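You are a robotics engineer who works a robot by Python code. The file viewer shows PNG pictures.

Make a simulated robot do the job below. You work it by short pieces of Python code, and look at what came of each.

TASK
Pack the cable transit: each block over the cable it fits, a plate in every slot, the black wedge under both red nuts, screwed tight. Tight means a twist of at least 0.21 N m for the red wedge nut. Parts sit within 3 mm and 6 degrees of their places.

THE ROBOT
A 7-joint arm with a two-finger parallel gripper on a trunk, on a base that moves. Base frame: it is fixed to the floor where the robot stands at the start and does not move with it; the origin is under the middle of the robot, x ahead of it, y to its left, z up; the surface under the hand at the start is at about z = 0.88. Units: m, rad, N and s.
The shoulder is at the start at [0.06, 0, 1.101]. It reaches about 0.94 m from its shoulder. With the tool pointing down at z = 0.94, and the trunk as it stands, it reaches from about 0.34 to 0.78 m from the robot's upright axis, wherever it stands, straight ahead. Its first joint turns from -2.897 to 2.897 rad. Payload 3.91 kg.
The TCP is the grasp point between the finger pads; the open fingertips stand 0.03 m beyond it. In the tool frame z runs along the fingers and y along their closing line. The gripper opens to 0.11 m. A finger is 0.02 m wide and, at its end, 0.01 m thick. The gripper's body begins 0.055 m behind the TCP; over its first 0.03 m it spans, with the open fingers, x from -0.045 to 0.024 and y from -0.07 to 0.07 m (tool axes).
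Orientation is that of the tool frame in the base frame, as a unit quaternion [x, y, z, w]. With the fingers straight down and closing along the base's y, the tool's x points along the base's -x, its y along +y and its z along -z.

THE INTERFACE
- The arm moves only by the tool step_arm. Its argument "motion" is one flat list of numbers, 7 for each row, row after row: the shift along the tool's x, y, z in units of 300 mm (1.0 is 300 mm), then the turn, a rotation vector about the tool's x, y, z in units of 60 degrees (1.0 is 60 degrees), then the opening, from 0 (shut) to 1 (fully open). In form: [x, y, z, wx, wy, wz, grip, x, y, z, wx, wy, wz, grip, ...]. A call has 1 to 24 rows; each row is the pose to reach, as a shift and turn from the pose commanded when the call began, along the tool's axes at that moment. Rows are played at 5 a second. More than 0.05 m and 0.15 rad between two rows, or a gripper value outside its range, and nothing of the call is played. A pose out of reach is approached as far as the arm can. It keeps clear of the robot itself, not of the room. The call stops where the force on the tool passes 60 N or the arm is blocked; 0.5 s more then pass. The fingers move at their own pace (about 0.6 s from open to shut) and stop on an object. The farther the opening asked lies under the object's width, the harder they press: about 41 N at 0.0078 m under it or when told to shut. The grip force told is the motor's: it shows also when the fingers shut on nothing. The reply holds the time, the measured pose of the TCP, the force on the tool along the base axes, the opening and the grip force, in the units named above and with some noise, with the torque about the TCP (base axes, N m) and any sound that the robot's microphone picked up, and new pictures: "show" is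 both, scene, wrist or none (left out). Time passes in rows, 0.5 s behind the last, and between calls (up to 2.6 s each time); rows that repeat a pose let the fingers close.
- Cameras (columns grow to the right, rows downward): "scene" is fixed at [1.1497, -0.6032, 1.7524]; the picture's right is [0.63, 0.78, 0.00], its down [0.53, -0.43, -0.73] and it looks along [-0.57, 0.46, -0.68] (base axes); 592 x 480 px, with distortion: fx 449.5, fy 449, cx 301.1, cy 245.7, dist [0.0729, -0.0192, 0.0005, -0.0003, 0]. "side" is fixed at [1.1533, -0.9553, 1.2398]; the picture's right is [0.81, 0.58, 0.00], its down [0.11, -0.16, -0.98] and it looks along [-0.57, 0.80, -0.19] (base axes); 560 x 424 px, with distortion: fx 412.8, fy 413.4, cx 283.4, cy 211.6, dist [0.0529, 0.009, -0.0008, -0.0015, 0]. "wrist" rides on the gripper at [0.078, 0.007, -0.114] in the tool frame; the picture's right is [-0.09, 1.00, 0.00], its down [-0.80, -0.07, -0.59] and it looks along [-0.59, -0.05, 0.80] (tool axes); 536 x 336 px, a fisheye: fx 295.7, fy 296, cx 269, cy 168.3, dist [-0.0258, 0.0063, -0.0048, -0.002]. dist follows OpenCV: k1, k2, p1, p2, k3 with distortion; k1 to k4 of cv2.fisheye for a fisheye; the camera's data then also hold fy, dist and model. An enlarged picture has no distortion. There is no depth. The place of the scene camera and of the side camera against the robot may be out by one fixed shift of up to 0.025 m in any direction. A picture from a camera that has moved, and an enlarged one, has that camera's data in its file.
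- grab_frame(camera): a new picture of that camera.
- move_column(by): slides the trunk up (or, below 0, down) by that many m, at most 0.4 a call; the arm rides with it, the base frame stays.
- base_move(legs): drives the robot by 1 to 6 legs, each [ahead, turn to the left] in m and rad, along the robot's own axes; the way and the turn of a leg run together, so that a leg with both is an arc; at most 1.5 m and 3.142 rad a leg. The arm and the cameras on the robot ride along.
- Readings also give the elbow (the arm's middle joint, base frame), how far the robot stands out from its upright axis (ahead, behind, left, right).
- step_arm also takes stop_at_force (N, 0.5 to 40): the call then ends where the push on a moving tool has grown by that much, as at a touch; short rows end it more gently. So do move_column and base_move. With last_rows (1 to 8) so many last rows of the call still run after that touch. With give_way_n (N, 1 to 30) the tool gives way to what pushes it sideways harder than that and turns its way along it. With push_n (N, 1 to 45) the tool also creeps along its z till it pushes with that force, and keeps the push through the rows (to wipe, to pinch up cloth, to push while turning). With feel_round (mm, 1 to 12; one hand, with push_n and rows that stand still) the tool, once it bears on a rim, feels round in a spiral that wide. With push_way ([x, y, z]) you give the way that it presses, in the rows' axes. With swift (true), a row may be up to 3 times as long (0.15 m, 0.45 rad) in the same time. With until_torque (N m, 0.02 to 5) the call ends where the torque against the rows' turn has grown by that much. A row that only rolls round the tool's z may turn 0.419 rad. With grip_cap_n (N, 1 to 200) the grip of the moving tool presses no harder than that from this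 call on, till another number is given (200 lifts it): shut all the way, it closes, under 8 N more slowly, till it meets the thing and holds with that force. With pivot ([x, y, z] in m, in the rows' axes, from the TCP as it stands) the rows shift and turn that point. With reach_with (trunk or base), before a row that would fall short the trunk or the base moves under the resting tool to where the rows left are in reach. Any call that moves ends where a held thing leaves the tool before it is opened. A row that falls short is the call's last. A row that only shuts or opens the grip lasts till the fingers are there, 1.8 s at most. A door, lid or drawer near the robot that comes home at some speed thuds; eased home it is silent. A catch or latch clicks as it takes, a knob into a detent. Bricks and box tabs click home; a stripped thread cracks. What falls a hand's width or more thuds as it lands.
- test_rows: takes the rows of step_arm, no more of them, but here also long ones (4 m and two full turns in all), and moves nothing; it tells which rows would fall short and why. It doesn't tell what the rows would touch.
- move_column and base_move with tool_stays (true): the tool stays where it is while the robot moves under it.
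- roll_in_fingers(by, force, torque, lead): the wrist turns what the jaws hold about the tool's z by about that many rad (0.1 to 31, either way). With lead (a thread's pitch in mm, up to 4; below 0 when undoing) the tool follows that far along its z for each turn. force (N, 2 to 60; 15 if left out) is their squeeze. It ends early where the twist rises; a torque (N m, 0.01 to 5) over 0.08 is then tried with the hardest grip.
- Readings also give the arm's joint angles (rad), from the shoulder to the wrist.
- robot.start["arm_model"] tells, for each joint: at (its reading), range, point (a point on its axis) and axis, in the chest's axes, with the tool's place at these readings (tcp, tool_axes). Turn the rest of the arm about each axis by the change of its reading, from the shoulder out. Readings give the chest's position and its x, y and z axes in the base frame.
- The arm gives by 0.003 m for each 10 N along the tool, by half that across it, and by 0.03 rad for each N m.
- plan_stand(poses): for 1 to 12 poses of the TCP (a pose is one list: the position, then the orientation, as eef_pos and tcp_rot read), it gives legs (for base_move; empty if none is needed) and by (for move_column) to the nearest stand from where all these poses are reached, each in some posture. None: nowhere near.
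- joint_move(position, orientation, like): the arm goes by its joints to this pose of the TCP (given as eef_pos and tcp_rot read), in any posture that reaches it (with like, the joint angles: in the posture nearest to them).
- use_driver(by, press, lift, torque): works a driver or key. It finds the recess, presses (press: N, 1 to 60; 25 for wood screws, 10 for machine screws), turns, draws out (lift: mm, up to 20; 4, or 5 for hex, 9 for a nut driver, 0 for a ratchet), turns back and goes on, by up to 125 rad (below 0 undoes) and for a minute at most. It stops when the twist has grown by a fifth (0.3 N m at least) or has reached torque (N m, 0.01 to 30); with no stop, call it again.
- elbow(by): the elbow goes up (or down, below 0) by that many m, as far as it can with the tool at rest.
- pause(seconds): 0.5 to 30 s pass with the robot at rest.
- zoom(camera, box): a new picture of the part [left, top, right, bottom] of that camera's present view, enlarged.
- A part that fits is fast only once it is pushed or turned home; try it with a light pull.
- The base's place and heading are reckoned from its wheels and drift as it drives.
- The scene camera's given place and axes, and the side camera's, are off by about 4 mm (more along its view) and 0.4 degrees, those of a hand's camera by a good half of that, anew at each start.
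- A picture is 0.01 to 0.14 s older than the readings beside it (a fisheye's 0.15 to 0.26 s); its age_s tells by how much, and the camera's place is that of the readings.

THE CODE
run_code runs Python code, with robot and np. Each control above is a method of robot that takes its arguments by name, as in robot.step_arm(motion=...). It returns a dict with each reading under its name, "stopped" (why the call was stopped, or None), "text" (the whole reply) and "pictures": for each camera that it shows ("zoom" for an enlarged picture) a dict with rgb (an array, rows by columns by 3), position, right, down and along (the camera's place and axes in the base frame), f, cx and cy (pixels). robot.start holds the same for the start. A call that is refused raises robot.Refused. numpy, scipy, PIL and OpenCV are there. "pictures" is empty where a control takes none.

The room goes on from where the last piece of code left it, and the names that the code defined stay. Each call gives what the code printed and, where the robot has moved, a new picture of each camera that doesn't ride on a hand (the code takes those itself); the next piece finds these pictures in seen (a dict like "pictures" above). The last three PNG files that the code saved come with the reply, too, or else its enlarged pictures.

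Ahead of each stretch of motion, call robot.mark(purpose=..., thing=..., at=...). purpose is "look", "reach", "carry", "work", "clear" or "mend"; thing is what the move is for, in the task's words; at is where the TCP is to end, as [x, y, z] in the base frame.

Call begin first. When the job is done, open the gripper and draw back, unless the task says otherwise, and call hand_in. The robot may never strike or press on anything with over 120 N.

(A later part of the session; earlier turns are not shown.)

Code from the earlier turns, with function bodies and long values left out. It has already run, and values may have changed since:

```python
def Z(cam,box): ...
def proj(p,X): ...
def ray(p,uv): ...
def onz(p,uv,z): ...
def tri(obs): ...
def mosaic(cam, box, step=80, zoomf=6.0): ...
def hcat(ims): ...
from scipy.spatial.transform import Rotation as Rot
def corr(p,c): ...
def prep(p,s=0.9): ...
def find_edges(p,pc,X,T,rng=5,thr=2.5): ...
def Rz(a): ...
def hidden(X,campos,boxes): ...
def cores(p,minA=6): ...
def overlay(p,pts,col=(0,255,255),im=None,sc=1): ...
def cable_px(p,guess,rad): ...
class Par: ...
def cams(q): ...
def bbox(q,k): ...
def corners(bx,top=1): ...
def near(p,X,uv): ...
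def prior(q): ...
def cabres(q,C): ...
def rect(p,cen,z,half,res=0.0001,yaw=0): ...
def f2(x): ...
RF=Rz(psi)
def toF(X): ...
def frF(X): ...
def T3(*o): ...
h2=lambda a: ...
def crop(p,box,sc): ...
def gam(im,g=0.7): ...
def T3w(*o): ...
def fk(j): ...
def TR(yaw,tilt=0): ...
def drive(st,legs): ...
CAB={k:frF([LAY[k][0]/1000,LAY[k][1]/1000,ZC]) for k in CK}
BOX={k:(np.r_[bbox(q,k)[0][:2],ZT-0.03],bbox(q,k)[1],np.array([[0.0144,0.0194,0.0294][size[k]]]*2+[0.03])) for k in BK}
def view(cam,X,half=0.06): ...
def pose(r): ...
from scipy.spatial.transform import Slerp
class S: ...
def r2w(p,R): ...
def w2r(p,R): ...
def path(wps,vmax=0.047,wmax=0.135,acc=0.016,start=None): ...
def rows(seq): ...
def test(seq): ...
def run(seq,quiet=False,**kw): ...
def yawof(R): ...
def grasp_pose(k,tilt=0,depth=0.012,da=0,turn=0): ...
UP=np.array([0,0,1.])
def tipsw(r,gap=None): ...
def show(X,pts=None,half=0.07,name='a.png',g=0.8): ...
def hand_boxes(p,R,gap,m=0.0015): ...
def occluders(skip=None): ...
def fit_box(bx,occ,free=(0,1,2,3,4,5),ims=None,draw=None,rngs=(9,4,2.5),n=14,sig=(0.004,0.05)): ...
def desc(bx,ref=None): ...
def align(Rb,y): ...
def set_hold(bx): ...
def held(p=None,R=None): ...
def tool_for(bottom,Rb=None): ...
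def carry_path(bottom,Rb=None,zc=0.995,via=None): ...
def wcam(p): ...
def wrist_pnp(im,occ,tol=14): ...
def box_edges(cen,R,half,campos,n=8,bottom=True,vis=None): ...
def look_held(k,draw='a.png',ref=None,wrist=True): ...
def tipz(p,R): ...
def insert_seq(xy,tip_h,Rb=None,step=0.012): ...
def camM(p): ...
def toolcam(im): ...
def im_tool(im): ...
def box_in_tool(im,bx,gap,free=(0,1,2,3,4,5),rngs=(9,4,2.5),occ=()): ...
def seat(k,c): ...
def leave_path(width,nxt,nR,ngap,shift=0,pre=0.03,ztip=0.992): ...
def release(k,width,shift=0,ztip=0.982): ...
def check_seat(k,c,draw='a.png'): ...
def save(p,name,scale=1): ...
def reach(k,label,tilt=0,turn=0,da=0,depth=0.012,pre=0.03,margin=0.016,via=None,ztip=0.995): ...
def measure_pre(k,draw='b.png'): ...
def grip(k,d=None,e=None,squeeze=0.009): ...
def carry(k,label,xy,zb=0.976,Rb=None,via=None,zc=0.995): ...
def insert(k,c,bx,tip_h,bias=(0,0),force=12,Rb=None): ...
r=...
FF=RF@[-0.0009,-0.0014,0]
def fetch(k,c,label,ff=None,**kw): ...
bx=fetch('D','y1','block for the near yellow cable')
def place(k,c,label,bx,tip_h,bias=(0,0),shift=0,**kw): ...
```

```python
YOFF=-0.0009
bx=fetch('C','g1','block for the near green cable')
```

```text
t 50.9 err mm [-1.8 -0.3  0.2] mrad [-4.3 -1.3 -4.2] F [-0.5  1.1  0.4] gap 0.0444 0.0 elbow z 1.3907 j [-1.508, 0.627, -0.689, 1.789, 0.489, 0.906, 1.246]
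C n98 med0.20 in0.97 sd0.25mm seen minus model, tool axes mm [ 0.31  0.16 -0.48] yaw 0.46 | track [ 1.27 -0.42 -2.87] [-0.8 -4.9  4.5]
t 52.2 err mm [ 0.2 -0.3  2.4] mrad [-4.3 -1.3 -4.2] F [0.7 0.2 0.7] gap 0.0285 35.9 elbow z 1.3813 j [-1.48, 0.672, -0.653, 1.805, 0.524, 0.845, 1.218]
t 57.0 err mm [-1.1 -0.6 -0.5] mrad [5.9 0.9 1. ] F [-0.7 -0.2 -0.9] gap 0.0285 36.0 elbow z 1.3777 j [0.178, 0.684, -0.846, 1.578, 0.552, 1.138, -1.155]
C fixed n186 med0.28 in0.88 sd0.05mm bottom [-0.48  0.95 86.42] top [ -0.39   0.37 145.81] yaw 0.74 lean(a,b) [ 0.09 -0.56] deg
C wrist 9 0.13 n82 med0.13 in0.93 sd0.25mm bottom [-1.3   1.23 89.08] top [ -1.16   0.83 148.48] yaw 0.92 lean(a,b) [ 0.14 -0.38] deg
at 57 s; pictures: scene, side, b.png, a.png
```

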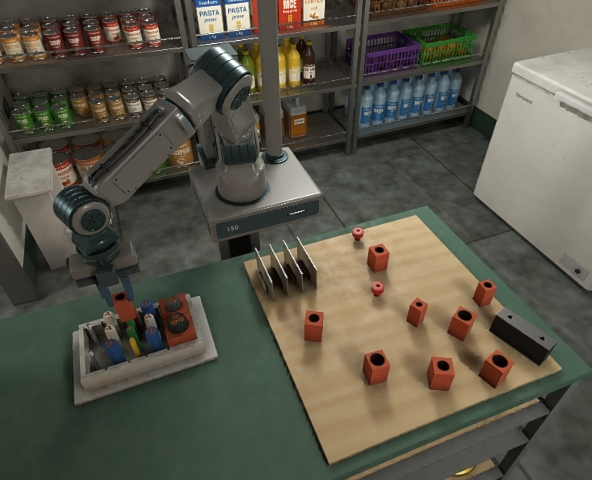

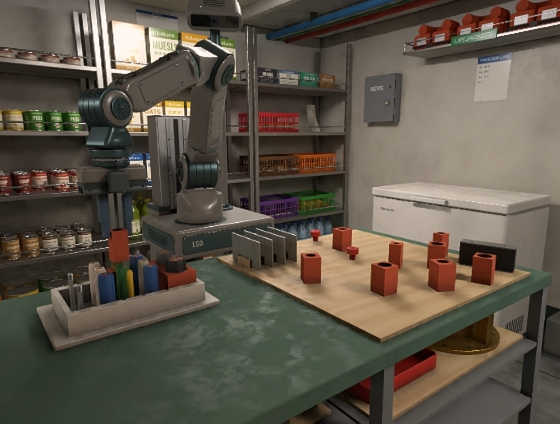

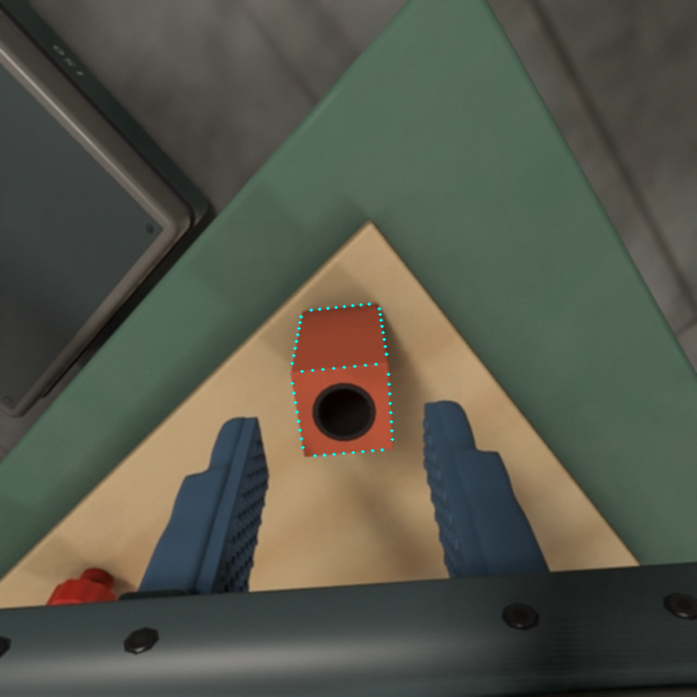

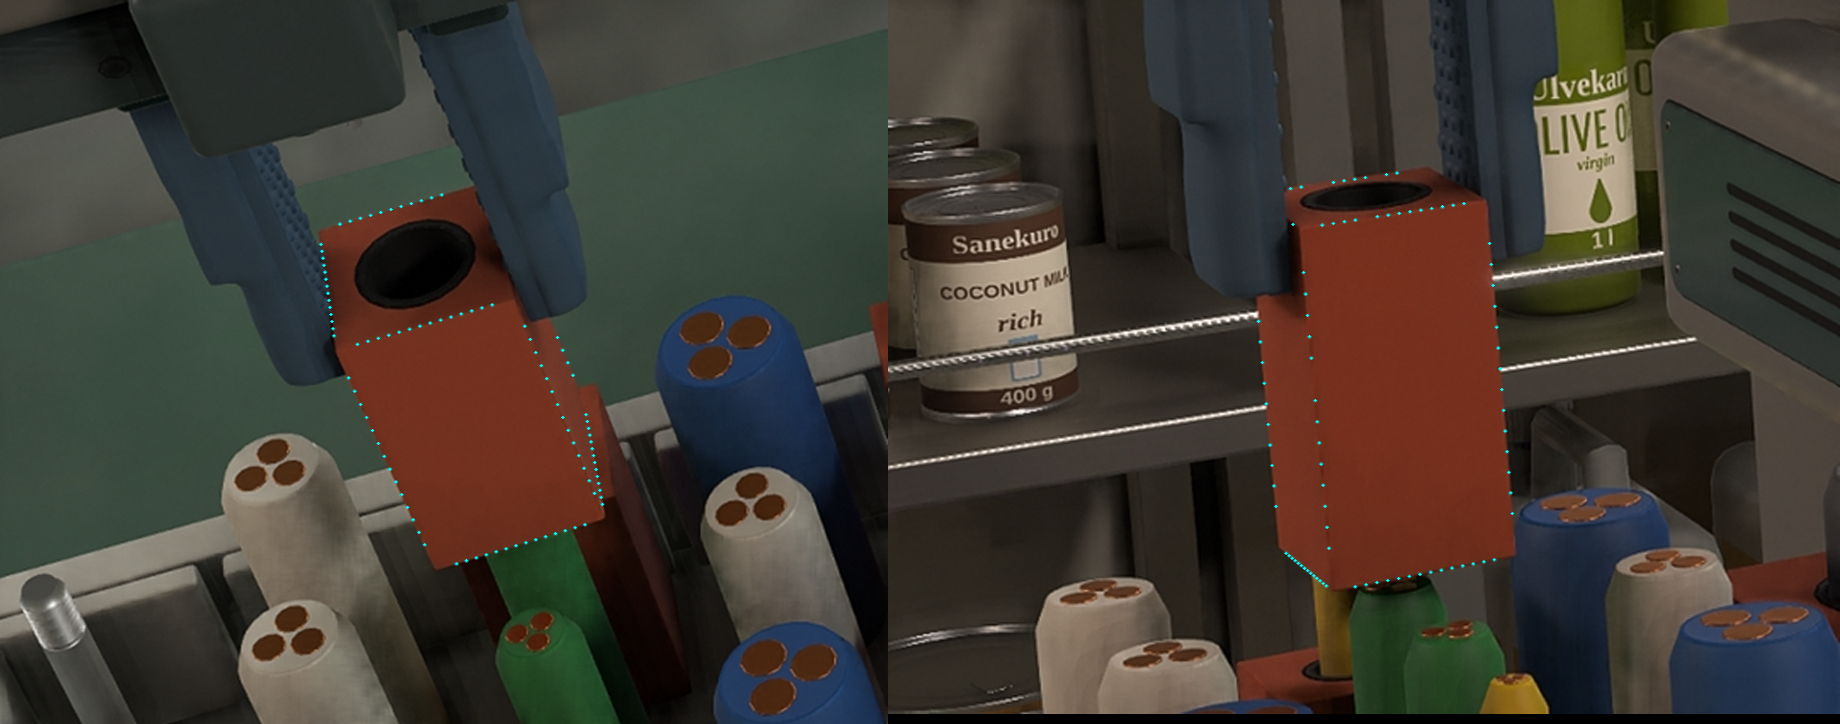

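```python
def look_held(k,draw='a.png',ref=None,wrist=True):
    p,R=r2w(*pose(S.r));b0=held();hb=hand_boxes(p,R,2*S.hold[2][1]);occ=occluders(k)+hb
    ims=[view(cam,b0[0],max(0.05,np.linalg.norm(b0[2])*1.15)) for cam in('scene','side')]
    bx,info=fit_box(b0,occ,ims=ims,draw=draw);print(k,'fixed',info,desc(bx,ref))
    if wrist:
        wv=Z('wrist',[130,0,410,200]);S.wv=wv
        try:
            pc,x,n_,m_=wrist_pnp(wv,hb+[bx]);S.pc=pc
            if n_>=8 and m_<0.4:
                b2,i2=fit_box(bx,occ,ims=ims+[pc],rngs=(4,2.5));print(k,'joint',n_,round(m_,2),i2,desc(b2,ref))
                if np.linalg.norm(b2[0]-bx[0])<0.001: bx=b2
        except Exception as e: print('wrist fit failed',e)
    return bx
bx=look_held('C',ref=CAB['g1'],draw=None)
b=place('C','g1','block for the near green cable',bx,0.054,bias=(0,-0.1))
```

```text
C fixed n186 med0.29 in0.88 sd0.05mm bottom [-0.48  0.94 86.42] top [ -0.38   0.37 145.81] yaw 0.74 lean(a,b) [ 0.09 -0.55] deg
C joint 9 0.14 n271 med0.37 in0.82 sd0.04mm bottom [-0.41  0.9  86.58] top [ -0.15   0.42 145.98] yaw 0.70 lean(a,b) [ 0.25 -0.46] deg
t 60.8 err mm [ 0.2  0.3 -0.6] mrad [2.5 1.5 1.1] F [-1.   0.2 -0.5] gap 0.0285 36.8 elbow z 1.3492 j [0.213, 0.782, -0.777, 1.658, 0.642, 0.967, -1.213]
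moment [ 0.   -0.01  0.02] planned bottom [-0.   -0.1   5.21] top [-0.   -0.1  64.61] yaw 0.00 lean(a,b) [-0.  0.] deg
t 62.4 err mm [-1.4 -0.3  0.2] mrad [0.5 1.2 5. ] F [ 0.1  0.8 -0.7] gap 0.0325 0.1 elbow z 1.3685 j [0.195, 0.726, -0.808, 1.627, 0.588, 1.04, -1.175]
C on g1 13 n113 med0.25 in0.80 sd0.06mm bottom [-0.03 -0.35 -0.37] top [-0.03 -0.35 59.03] yaw 0.48 lean(a,b) [0. 0.] deg
at 62 s; pictures: scene, side, c.png
```

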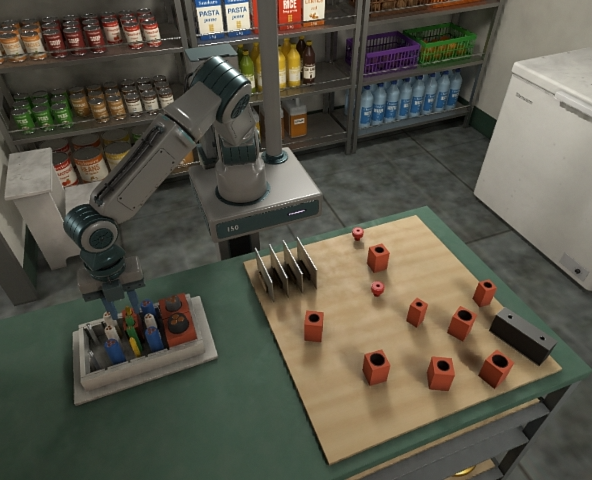

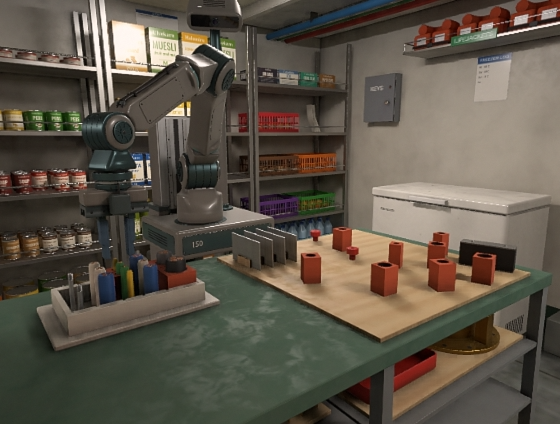

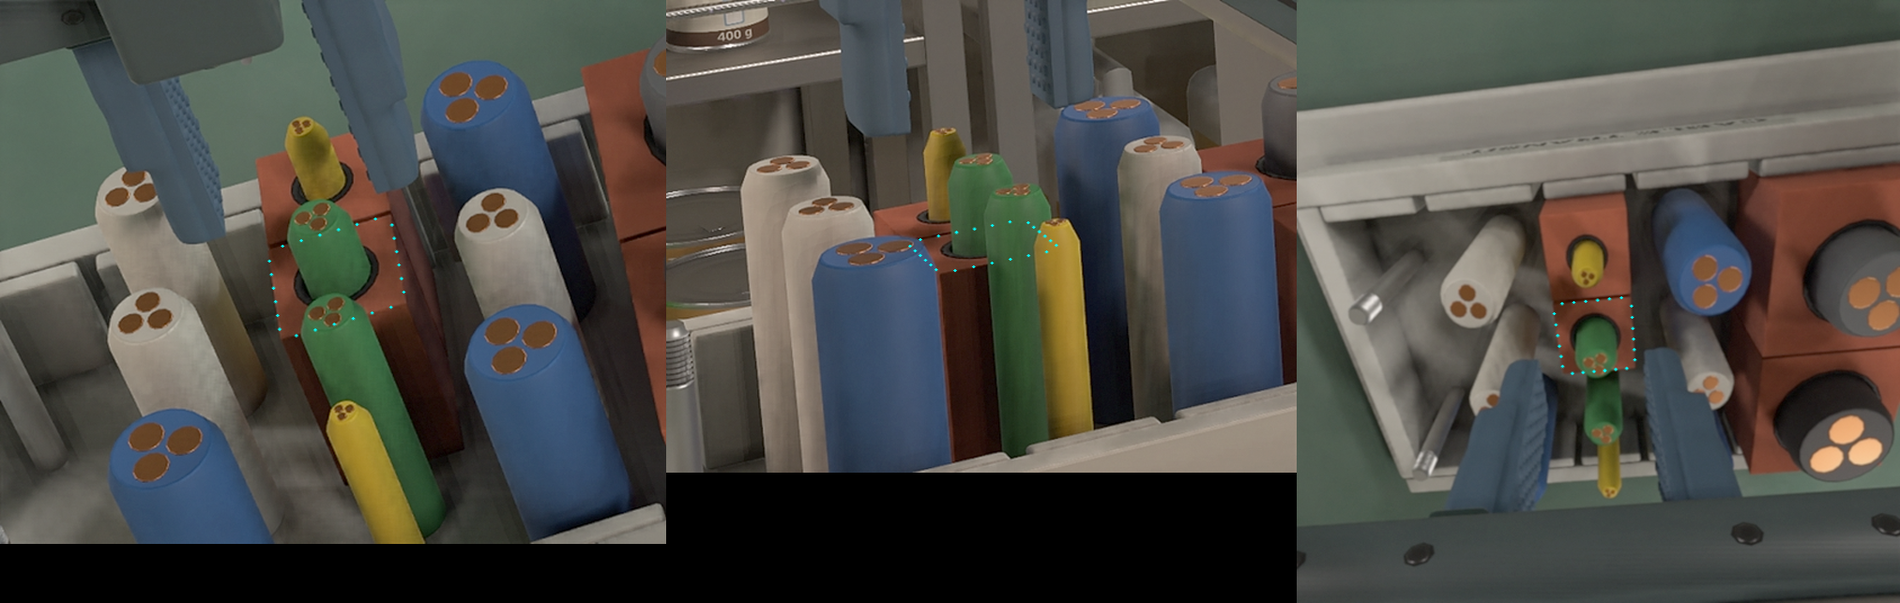

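```python
bx=fetch('F','g2','block for the far green cable',tilt=np.radians(20),depth=0.011)
```

```text
t 67.2 err mm [ 1.7 -0.8  1.1] mrad [ 3.2  1.7 -2.4] F [0.1 1.  0.2] gap 0.0443 0.0 elbow z 1.2514 j [-1.049, 1.107, -0.86, 1.002, 0.623, 1.0, 0.454]
F n98 med0.08 in1.00 sd0.15mm seen minus model, tool axes mm [-2.24 -0.13  1.19] yaw 0.05 | track [-1.26 -1.05 -0.67] [-1.2  0.9  3.1]
t 69.2 err mm [ 0.4 -0.7  0.9] mrad [ 7.1  2.6 -1.4] F [1.1 0.2 1.5] gap 0.0286 37.1 elbow z 1.2355 j [-1.047, 1.138, -0.838, 1.021, 0.632, 0.948, 0.454]
t 74.2 err mm [-1.3 -0.3  1. ] mrad [-0.3  5.4 -1.6] F [-0.1 -0.6 -0.7] gap 0.0286 37.1 elbow z 1.4032 j [0.236, 0.581, -0.78, 1.738, 0.874, 0.923, -1.419]
F fixed n197 med0.37 in0.82 sd0.05mm bottom [-1.05 -0.78 87.25] top [ -1.26   0.91 146.62] yaw 0.00 lean(a,b) [-0.2   1.63] deg
F joint 23 0.14 n274 med0.41 in0.78 sd0.03mm bottom [-1.14 -0.78 87.23] top [ -1.25   0.81 146.61] yaw 0.25 lean(a,b) [-0.1   1.53] deg
at 74 s; pictures: scene, side, b.png, a.png
```

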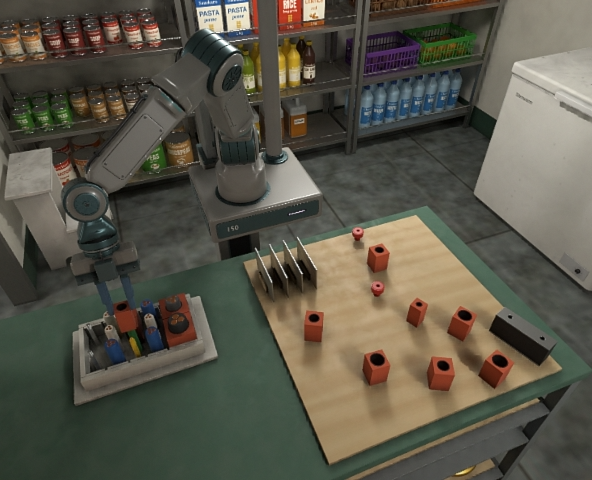

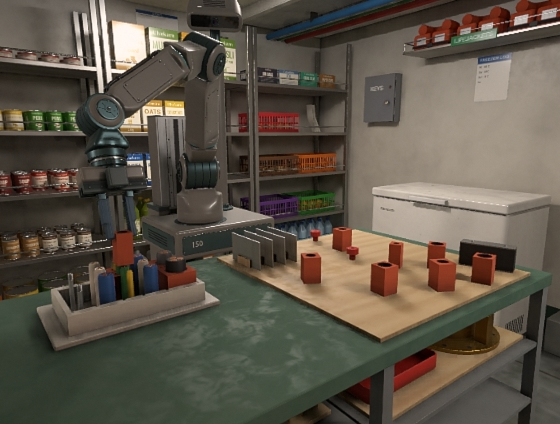

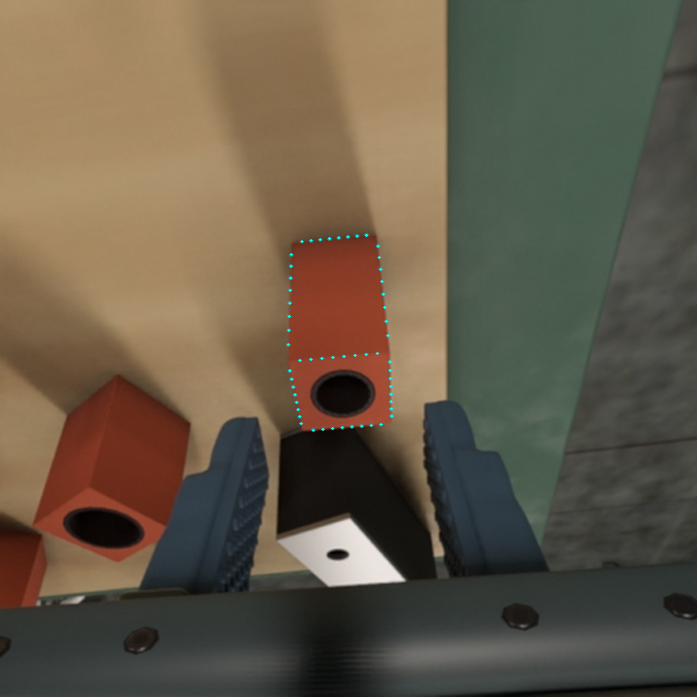

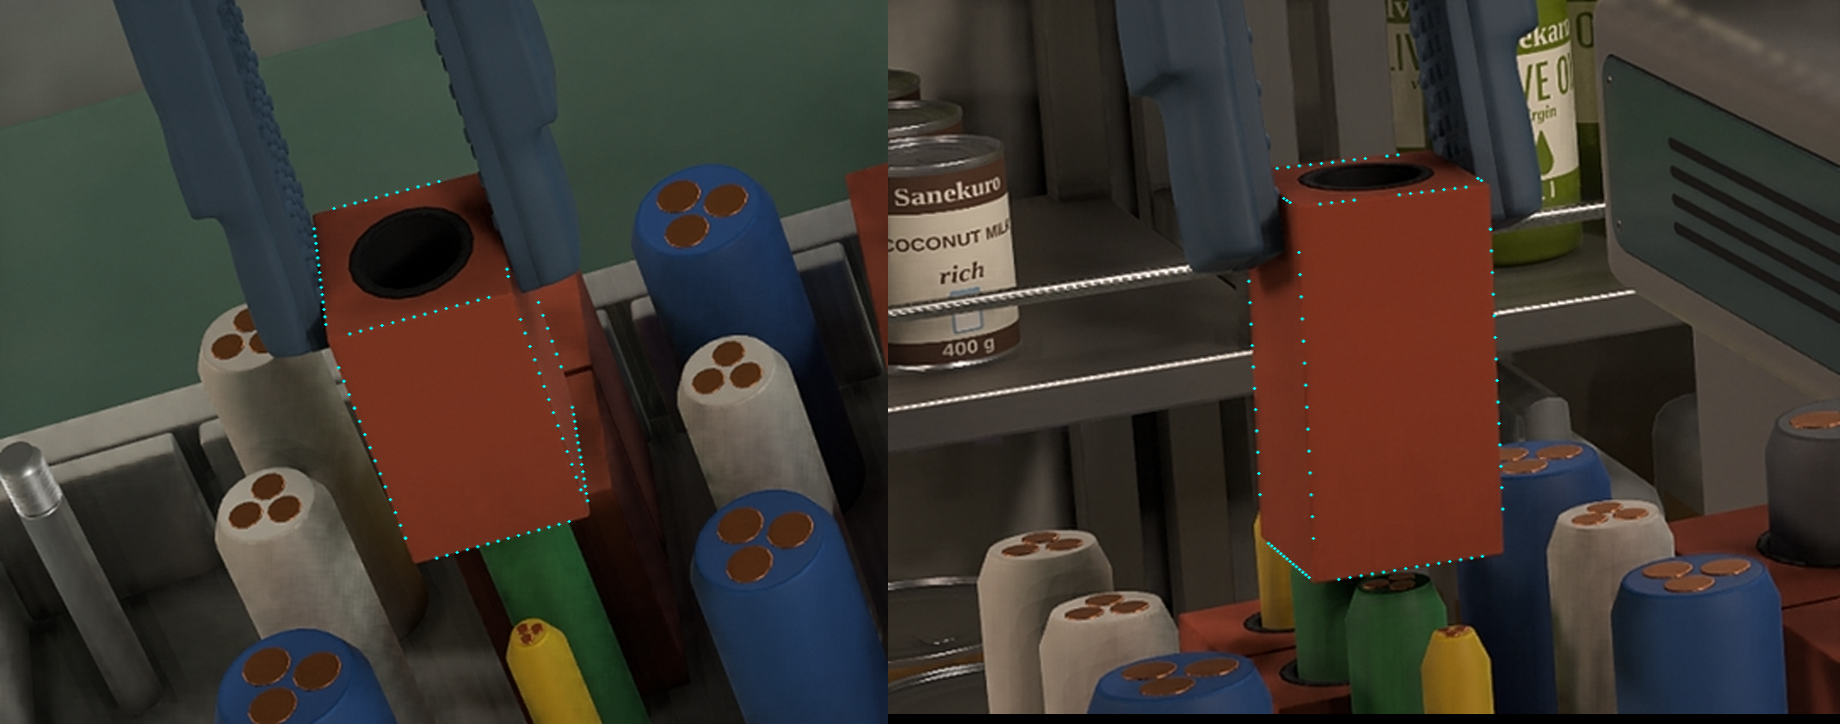

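```python
b=place('F','g2','block for the far green cable',bx,0.056,bias=(0.1,0))
```

```text
t 77.8 err mm [-1.9 -0.9 -0.5] mrad [-0.6  1.4 -4.9] F [-1.6  0.7  0.7] gap 0.0286 37.5 elbow z 1.3732 j [0.318, 0.698, -0.681, 1.78, 1.021, 0.833, -1.553]
moment [-0.01  0.1   0.01] planned bottom [ 0.1   0.   10.27] top [ 0.1   0.   69.67] yaw 0.00 lean(a,b) [-0.  0.] deg
t 79.4 err mm [-1.7 -0.7 -0.7] mrad [ 1.   1.6 -2.6] F [-0.5 -0.7 -0.4] gap 0.0315 0.0 elbow z 1.3879 j [0.295, 0.642, -0.717, 1.752, 0.942, 0.89, -1.478]
F on g2 15 n150 med0.33 in0.85 sd0.06mm bottom [ 0.38 -0.29 -0.22] top [ 0.38 -0.29 59.18] yaw -0.09 lean(a,b) [0. 0.] deg
at 79 s; pictures: scene, side, c.png
```

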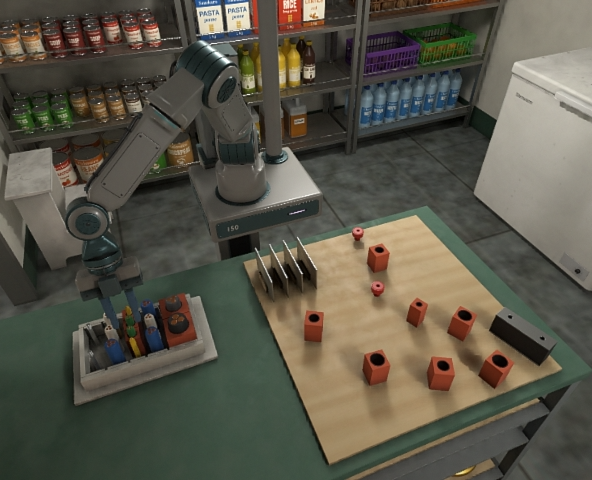

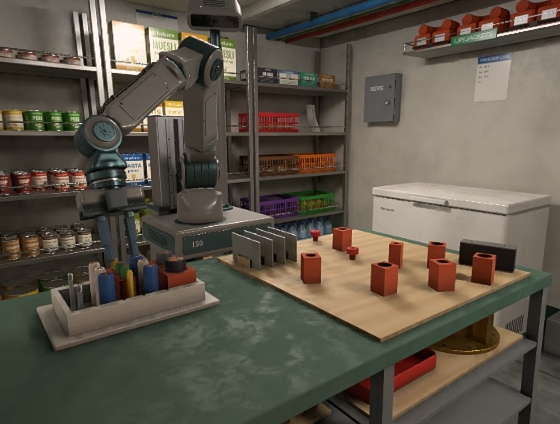

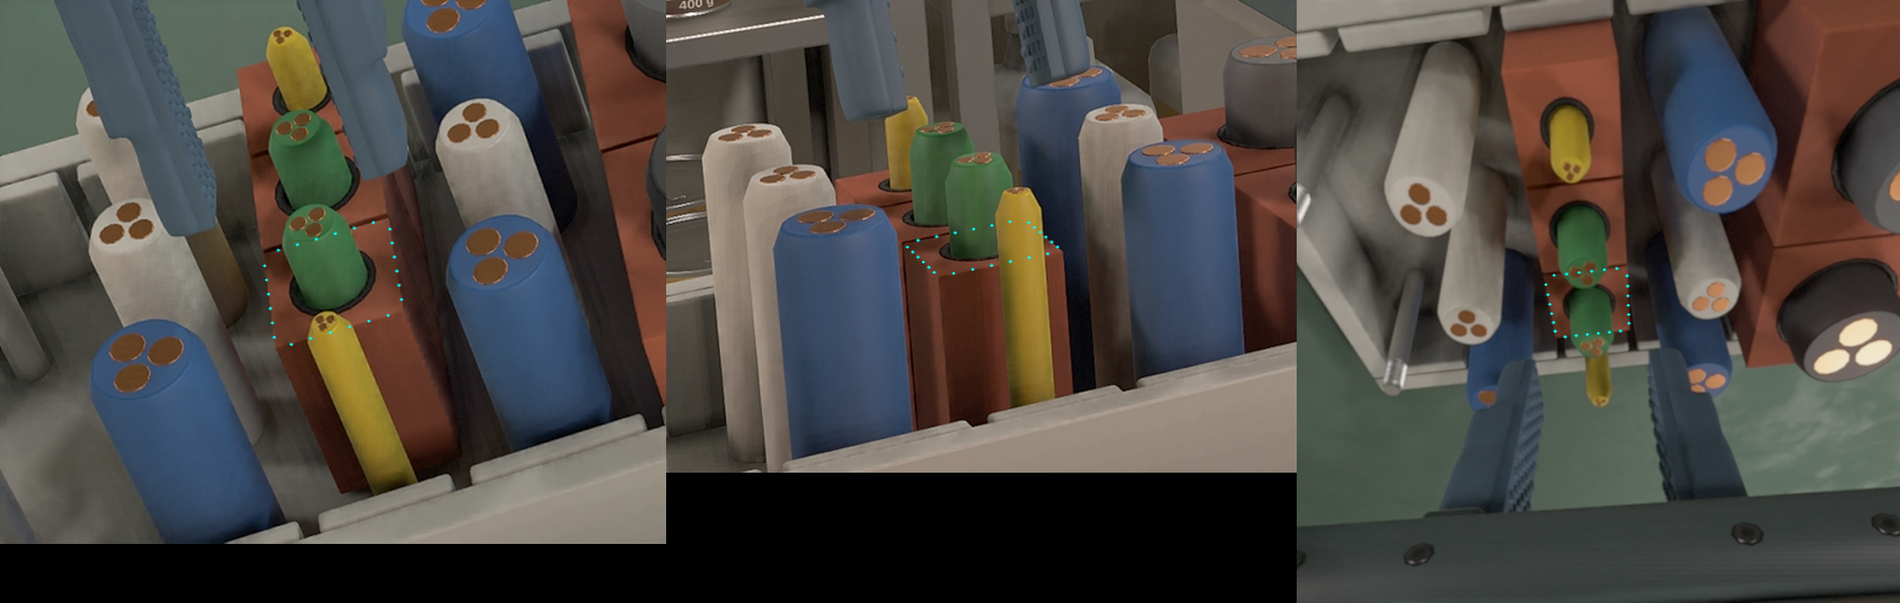

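```python
def pick(k,label,tilt=0,turn=0,da=0,depth=0.012,margin=0.018,dy=0.00025,via=None,zover=1.015,squeeze=0.009):
    gp,gR,gy=grasp_pose(k,tilt,depth,da,turn);S.gp,S.gR,S.gy=gp,gR,gy;w_=2*BOX[k][2][1]
    a,b=w2r(gp+gR[:,1]*dy,gR);over=a+UP*(zover-tipz(a,b));pre=a+UP*0.022
    first=S.p+(over-S.p)*0.12;first[2]=S.p[2]+max(0,1.005-tipz(S.p,S.R))
    R1=Slerp([0,1],Rot.from_matrix([S.R,b]))(0.1).as_matrix()
    seq=path([(first,R1,S.g,0.04)]+(via or [])+[(over,b,w_+margin,0.045),(pre,b,w_+margin,0)],vmax=0.048)
    seq+=[(a+UP*0.009,b,w_+margin),(a,b,w_+margin),(a,b,max(w_-squeeze,0))]
    t=robot.test_rows(motion=rows(seq[:24]))['text'];print(len(seq),'rows')
    if 'every row is in reach' not in t: print(t);return None
    robot.mark(purpose='reach',thing=label,at=list(a));r=run(seq)
    c,Rb,h=BOX[k];set_hold((c+gR[:,1]*dy,align(Rb,gy),h));return r
def fetch(k,c,label,ff=None,**kw):
    r=pick(k,label,**kw);assert r is not None and not r['stopped'] and abs(r['finger_gap']-2*BOX[k][2][1])<0.0025 and r['finger_force']>20
    r=carry(k,label,CAB[c]+(FF if ff is None else ff));assert r is not None and not r['stopped']
    return look_held(k,ref=CAB[c])
bx=fetch('G','y2','block for the far yellow cable')
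```

```text
20 rows
t 84.0 err mm [-0.7 -0.3  1.1] mrad [-2.2  5.6 -1.9] F [-0.2 -0.6  0. ] gap 0.0286 36.7 elbow z 1.2915 j [-0.738, 0.974, -0.665, 1.218, 0.595, 1.145, -0.389]
t 88.3 err mm [-1.1 -0.9 -0.1] mrad [-3.4 -4.6 -0.9] F [ 0.5  0.4 -0.1] gap 0.0286 36.5 elbow z 1.3478 j [0.173, 0.796, -0.85, 1.386, 0.607, 1.223, -1.077]
G fixed n193 med0.29 in0.95 sd0.04mm bottom [ 0.42 -0.93 86.53] top [ -0.29   0.61 145.91] yaw 0.30 lean(a,b) [-0.69  1.48] deg
G joint 30 0.18 n269 med0.51 in0.67 sd0.04mm bottom [ 0.56 -0.91 86.69] top [ -0.11   0.66 146.06] yaw 0.10 lean(a,b) [-0.65  1.51] deg
at 88 s; pictures: scene, side, a.png
```

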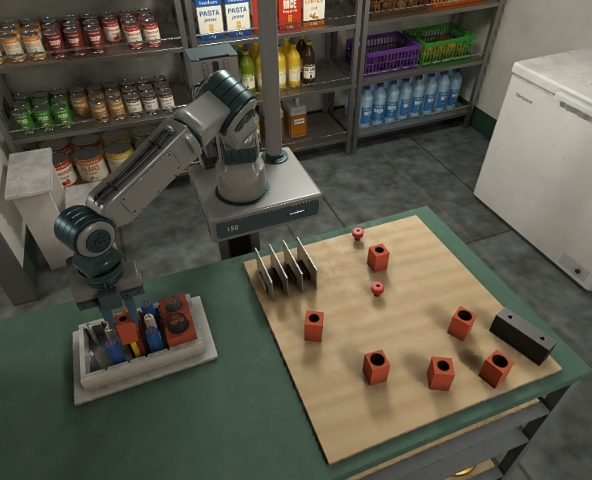

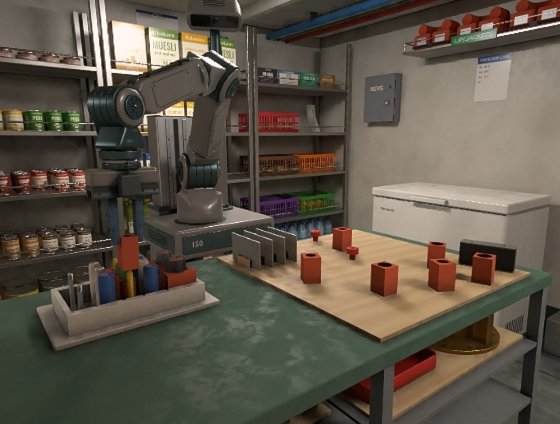

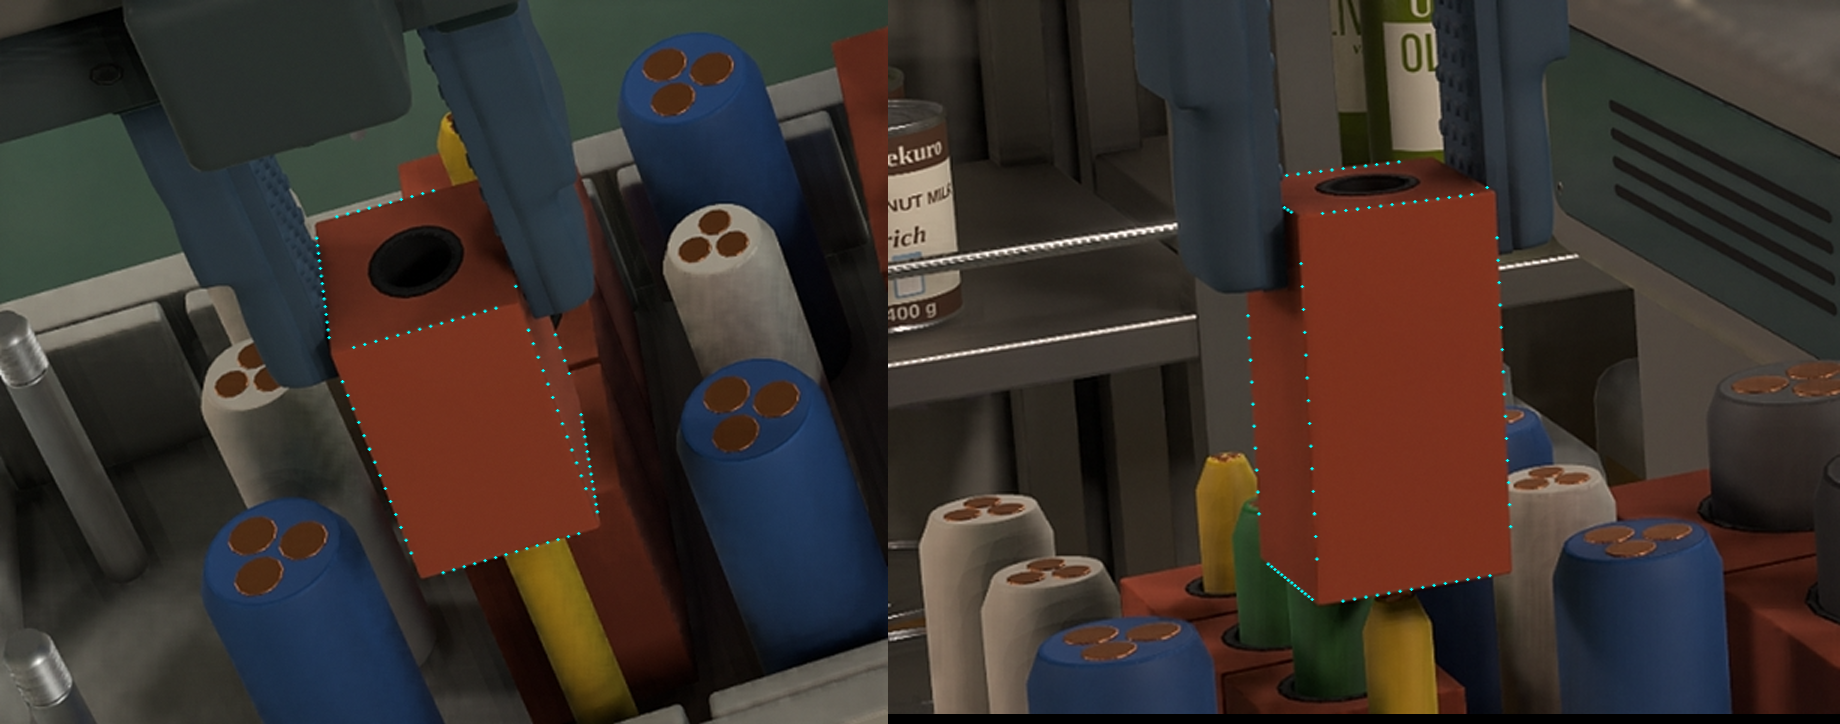

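```python
b=place('G','y2','block for the far yellow cable',bx,0.058,bias=(0.25,0.2),shift=0.0002)
```

```text
t 92.5 err mm [-0.9 -1.2  0.2] mrad [ 0.7 -3.1  0.2] F [-3.1  1.5 -1.4] gap 0.0286 36.3 elbow z 1.3164 j [0.222, 0.89, -0.766, 1.428, 0.658, 1.117, -1.112]
moment [ 0.01  0.06 -0.01] planned bottom [0.25 0.2  9.42] top [ 0.25  0.2  68.82] yaw -0.00 lean(a,b) [ 0. -0.] deg
t 93.8 err mm [-0.3 -0.3  1.1] mrad [ 0.7 -3.1  0.2] F [-0.9  0.1 -0.3] gap 0.0325 0.1 elbow z 1.3365 j [0.202, 0.855, -0.81, 1.398, 0.642, 1.187, -1.096]
G on y2 23 n162 med0.27 in0.90 sd0.04mm bottom [ 0.27  0.25 -0.23] top [ 0.27  0.25 59.17] yaw 0.07 lean(a,b) [0. 0.] deg
at 94 s; pictures: scene, side, c.png
```

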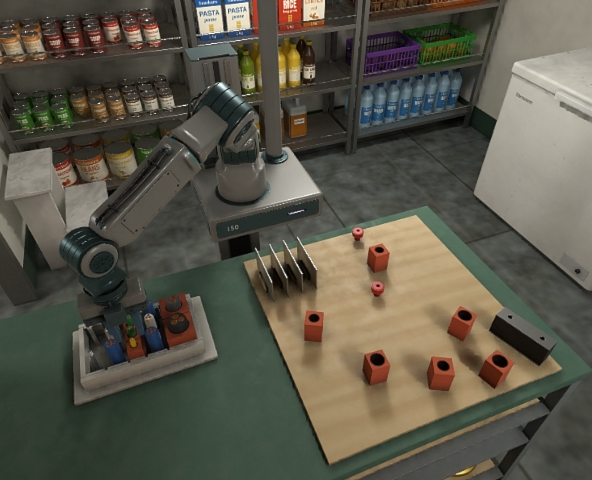

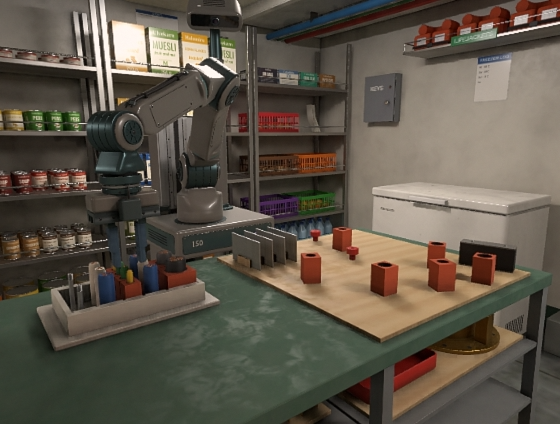

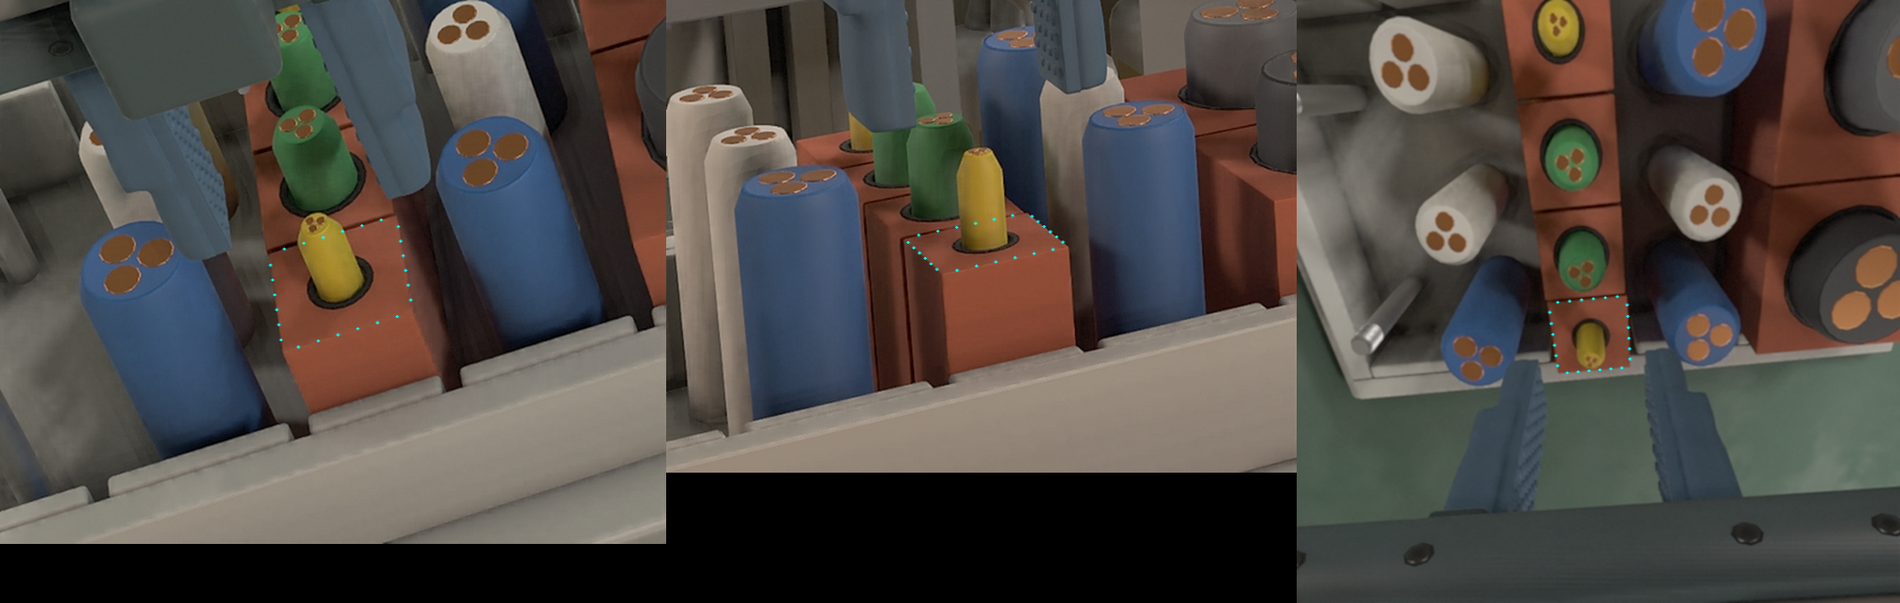

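```python
bx=fetch('L','b2','block for the near blue cable',tilt=np.radians(35),depth=0.010,dy=0.0,zover=1.005)
```

```text
22 rows
t 99.5 err mm [ 0.4 -0.   2.5] mrad [-1.1  3.2 -0.3] F [-0.7 -1.1  2.1] gap 0.0387 35.1 elbow z 1.2023 j [-0.648, 1.225, -0.709, 0.808, 0.836, 0.688, -0.243]
t 104.2 err mm [-1.2  1.4  0.7] mrad [ 1.6 -1.7 -2.9] F [-0.2  0.4 -0.7] gap 0.0387 35.5 elbow z 1.4473 j [0.309, 0.37, -0.735, 2.119, 1.239, 0.789, -1.915]
L fixed n187 med0.25 in0.93 sd0.04mm bottom [-1.02 -0.42 86.21] top [ -1.28   0.74 145.6 ] yaw -0.05 lean(a,b) [-0.26  1.12] deg
at 104 s; pictures: scene, side, a.png
```

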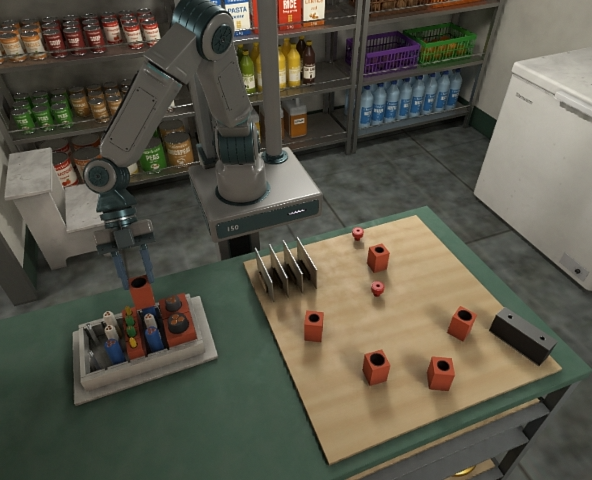

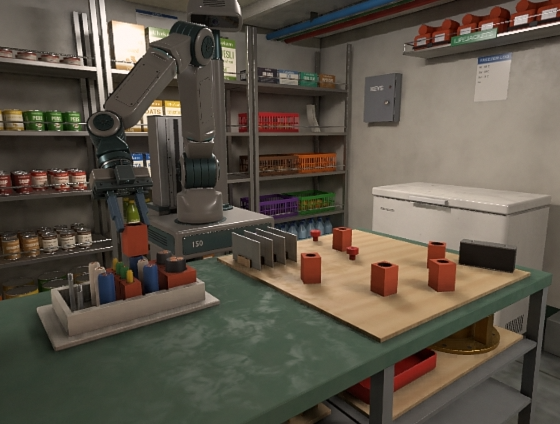

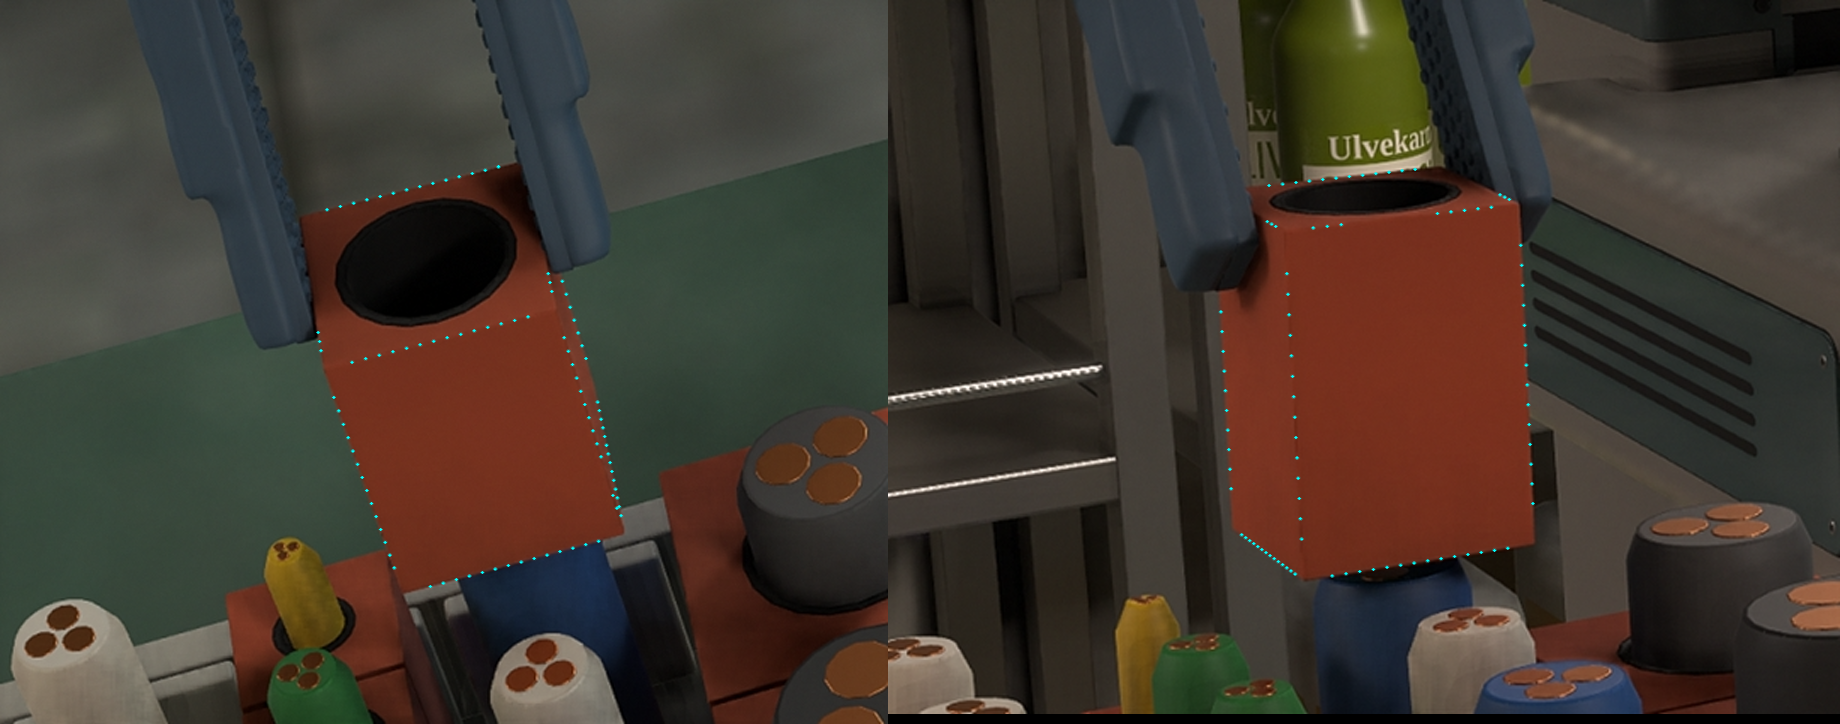

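```python
b=place('L','b2','block for the near blue cable',bx,0.064,bias=(-0.2,0))
```

```text
t 107.5 err mm [-0.8  0.4  1.3] mrad [ 1.4  1.3 -1.6] F [-2.9  0.9  1.4] gap 0.0387 35.1 elbow z 1.4153 j [0.4, 0.518, -0.642, 2.143, 1.442, 0.789, -2.122]
moment [0.05 0.04 0.02] planned bottom [-0.2  -0.   18.54] top [-0.2  -0.   77.94] yaw 0.00 lean(a,b) [0. 0.] deg
t 109.0 err mm [-0.4 -0.9 -0.2] mrad [ 1.7  3.3 -3.5] F [-0.6  0.2  0.2] gap 0.0416 0.0 elbow z 1.4293 j [0.37, 0.454, -0.674, 2.129, 1.34, 0.789, -2.016]
L on b2 7 n113 med0.35 in0.78 sd0.07mm bottom [ 0.57 -0.43  0.07] top [ 0.57 -0.43 59.47] yaw 0.06 lean(a,b) [0. 0.] deg
at 109 s; pictures: scene, side, c.png
```

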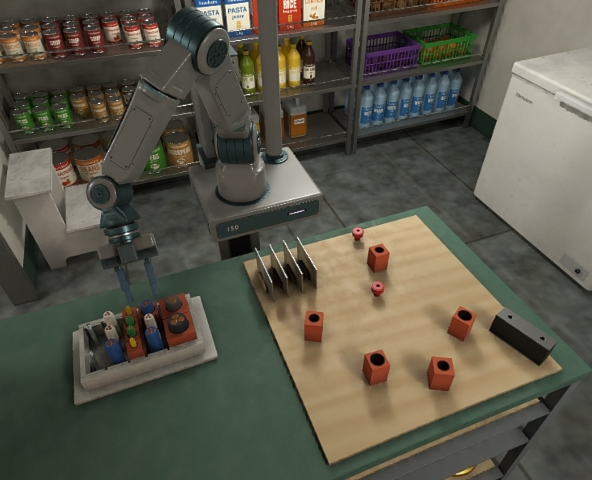

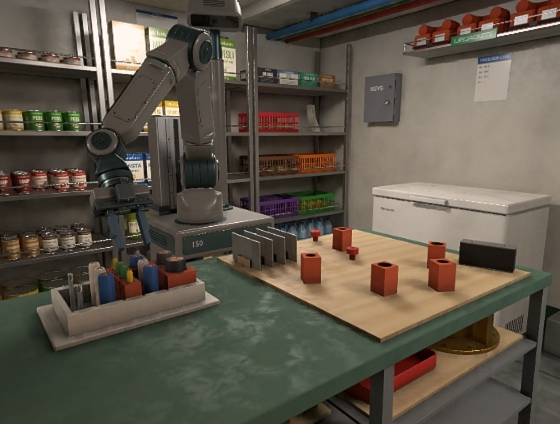

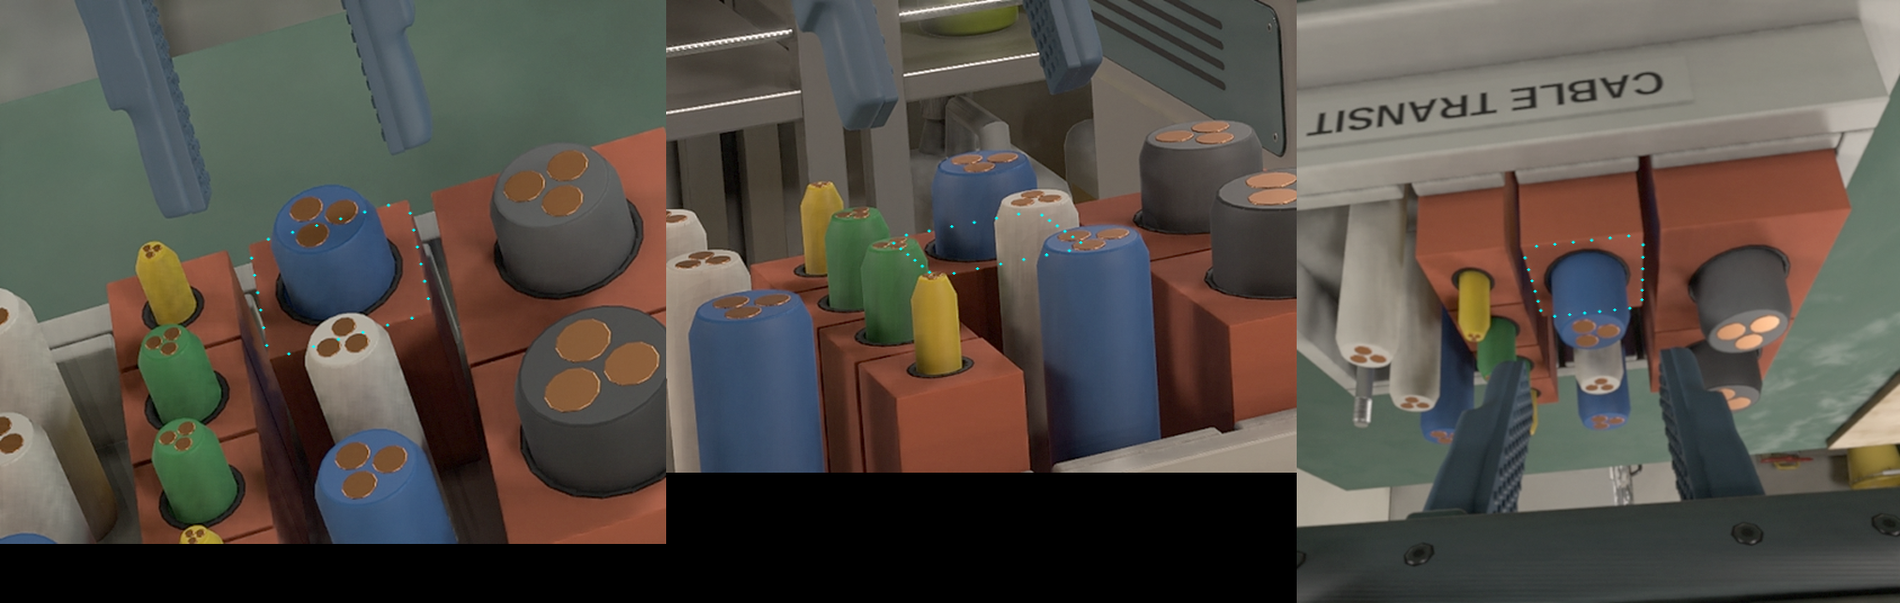

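```python
bx=fetch('B','w3','block for the white cable between the blue ones',dy=0.0,depth=0.011)
```

```text
19 rows
t 113.5 err mm [-0.2 -0.3 -0.3] mrad [-2.6  3.6 -3. ] F [-0.  -0.9  0.4] gap 0.0388 36.8 elbow z 1.4064 j [-0.948, 0.555, -0.497, 1.941, 0.382, 0.744, 0.222]
t 117.6 err mm [-0.3  0.2  0.3] mrad [-1.7 -2.3 -3.2] F [-0.6 -0.3 -0.7] gap 0.0384 37.3 elbow z 1.3983 j [0.159, 0.602, -0.726, 1.637, 0.443, 1.072, -1.011]
B fixed n179 med0.33 in0.86 sd0.05mm bottom [-0.31 -0.35 87.17] top [ -0.84  -0.08 146.56] yaw 0.12 lean(a,b) [-0.51  0.27] deg
B joint 16 0.13 n243 med0.54 in0.65 sd0.06mm bottom [ 0.12 -0.52 87.44] top [ -0.4   -0.2  146.84] yaw 0.44 lean(a,b) [-0.5   0.31] deg
at 118 s; pictures: scene, side, a.png
```

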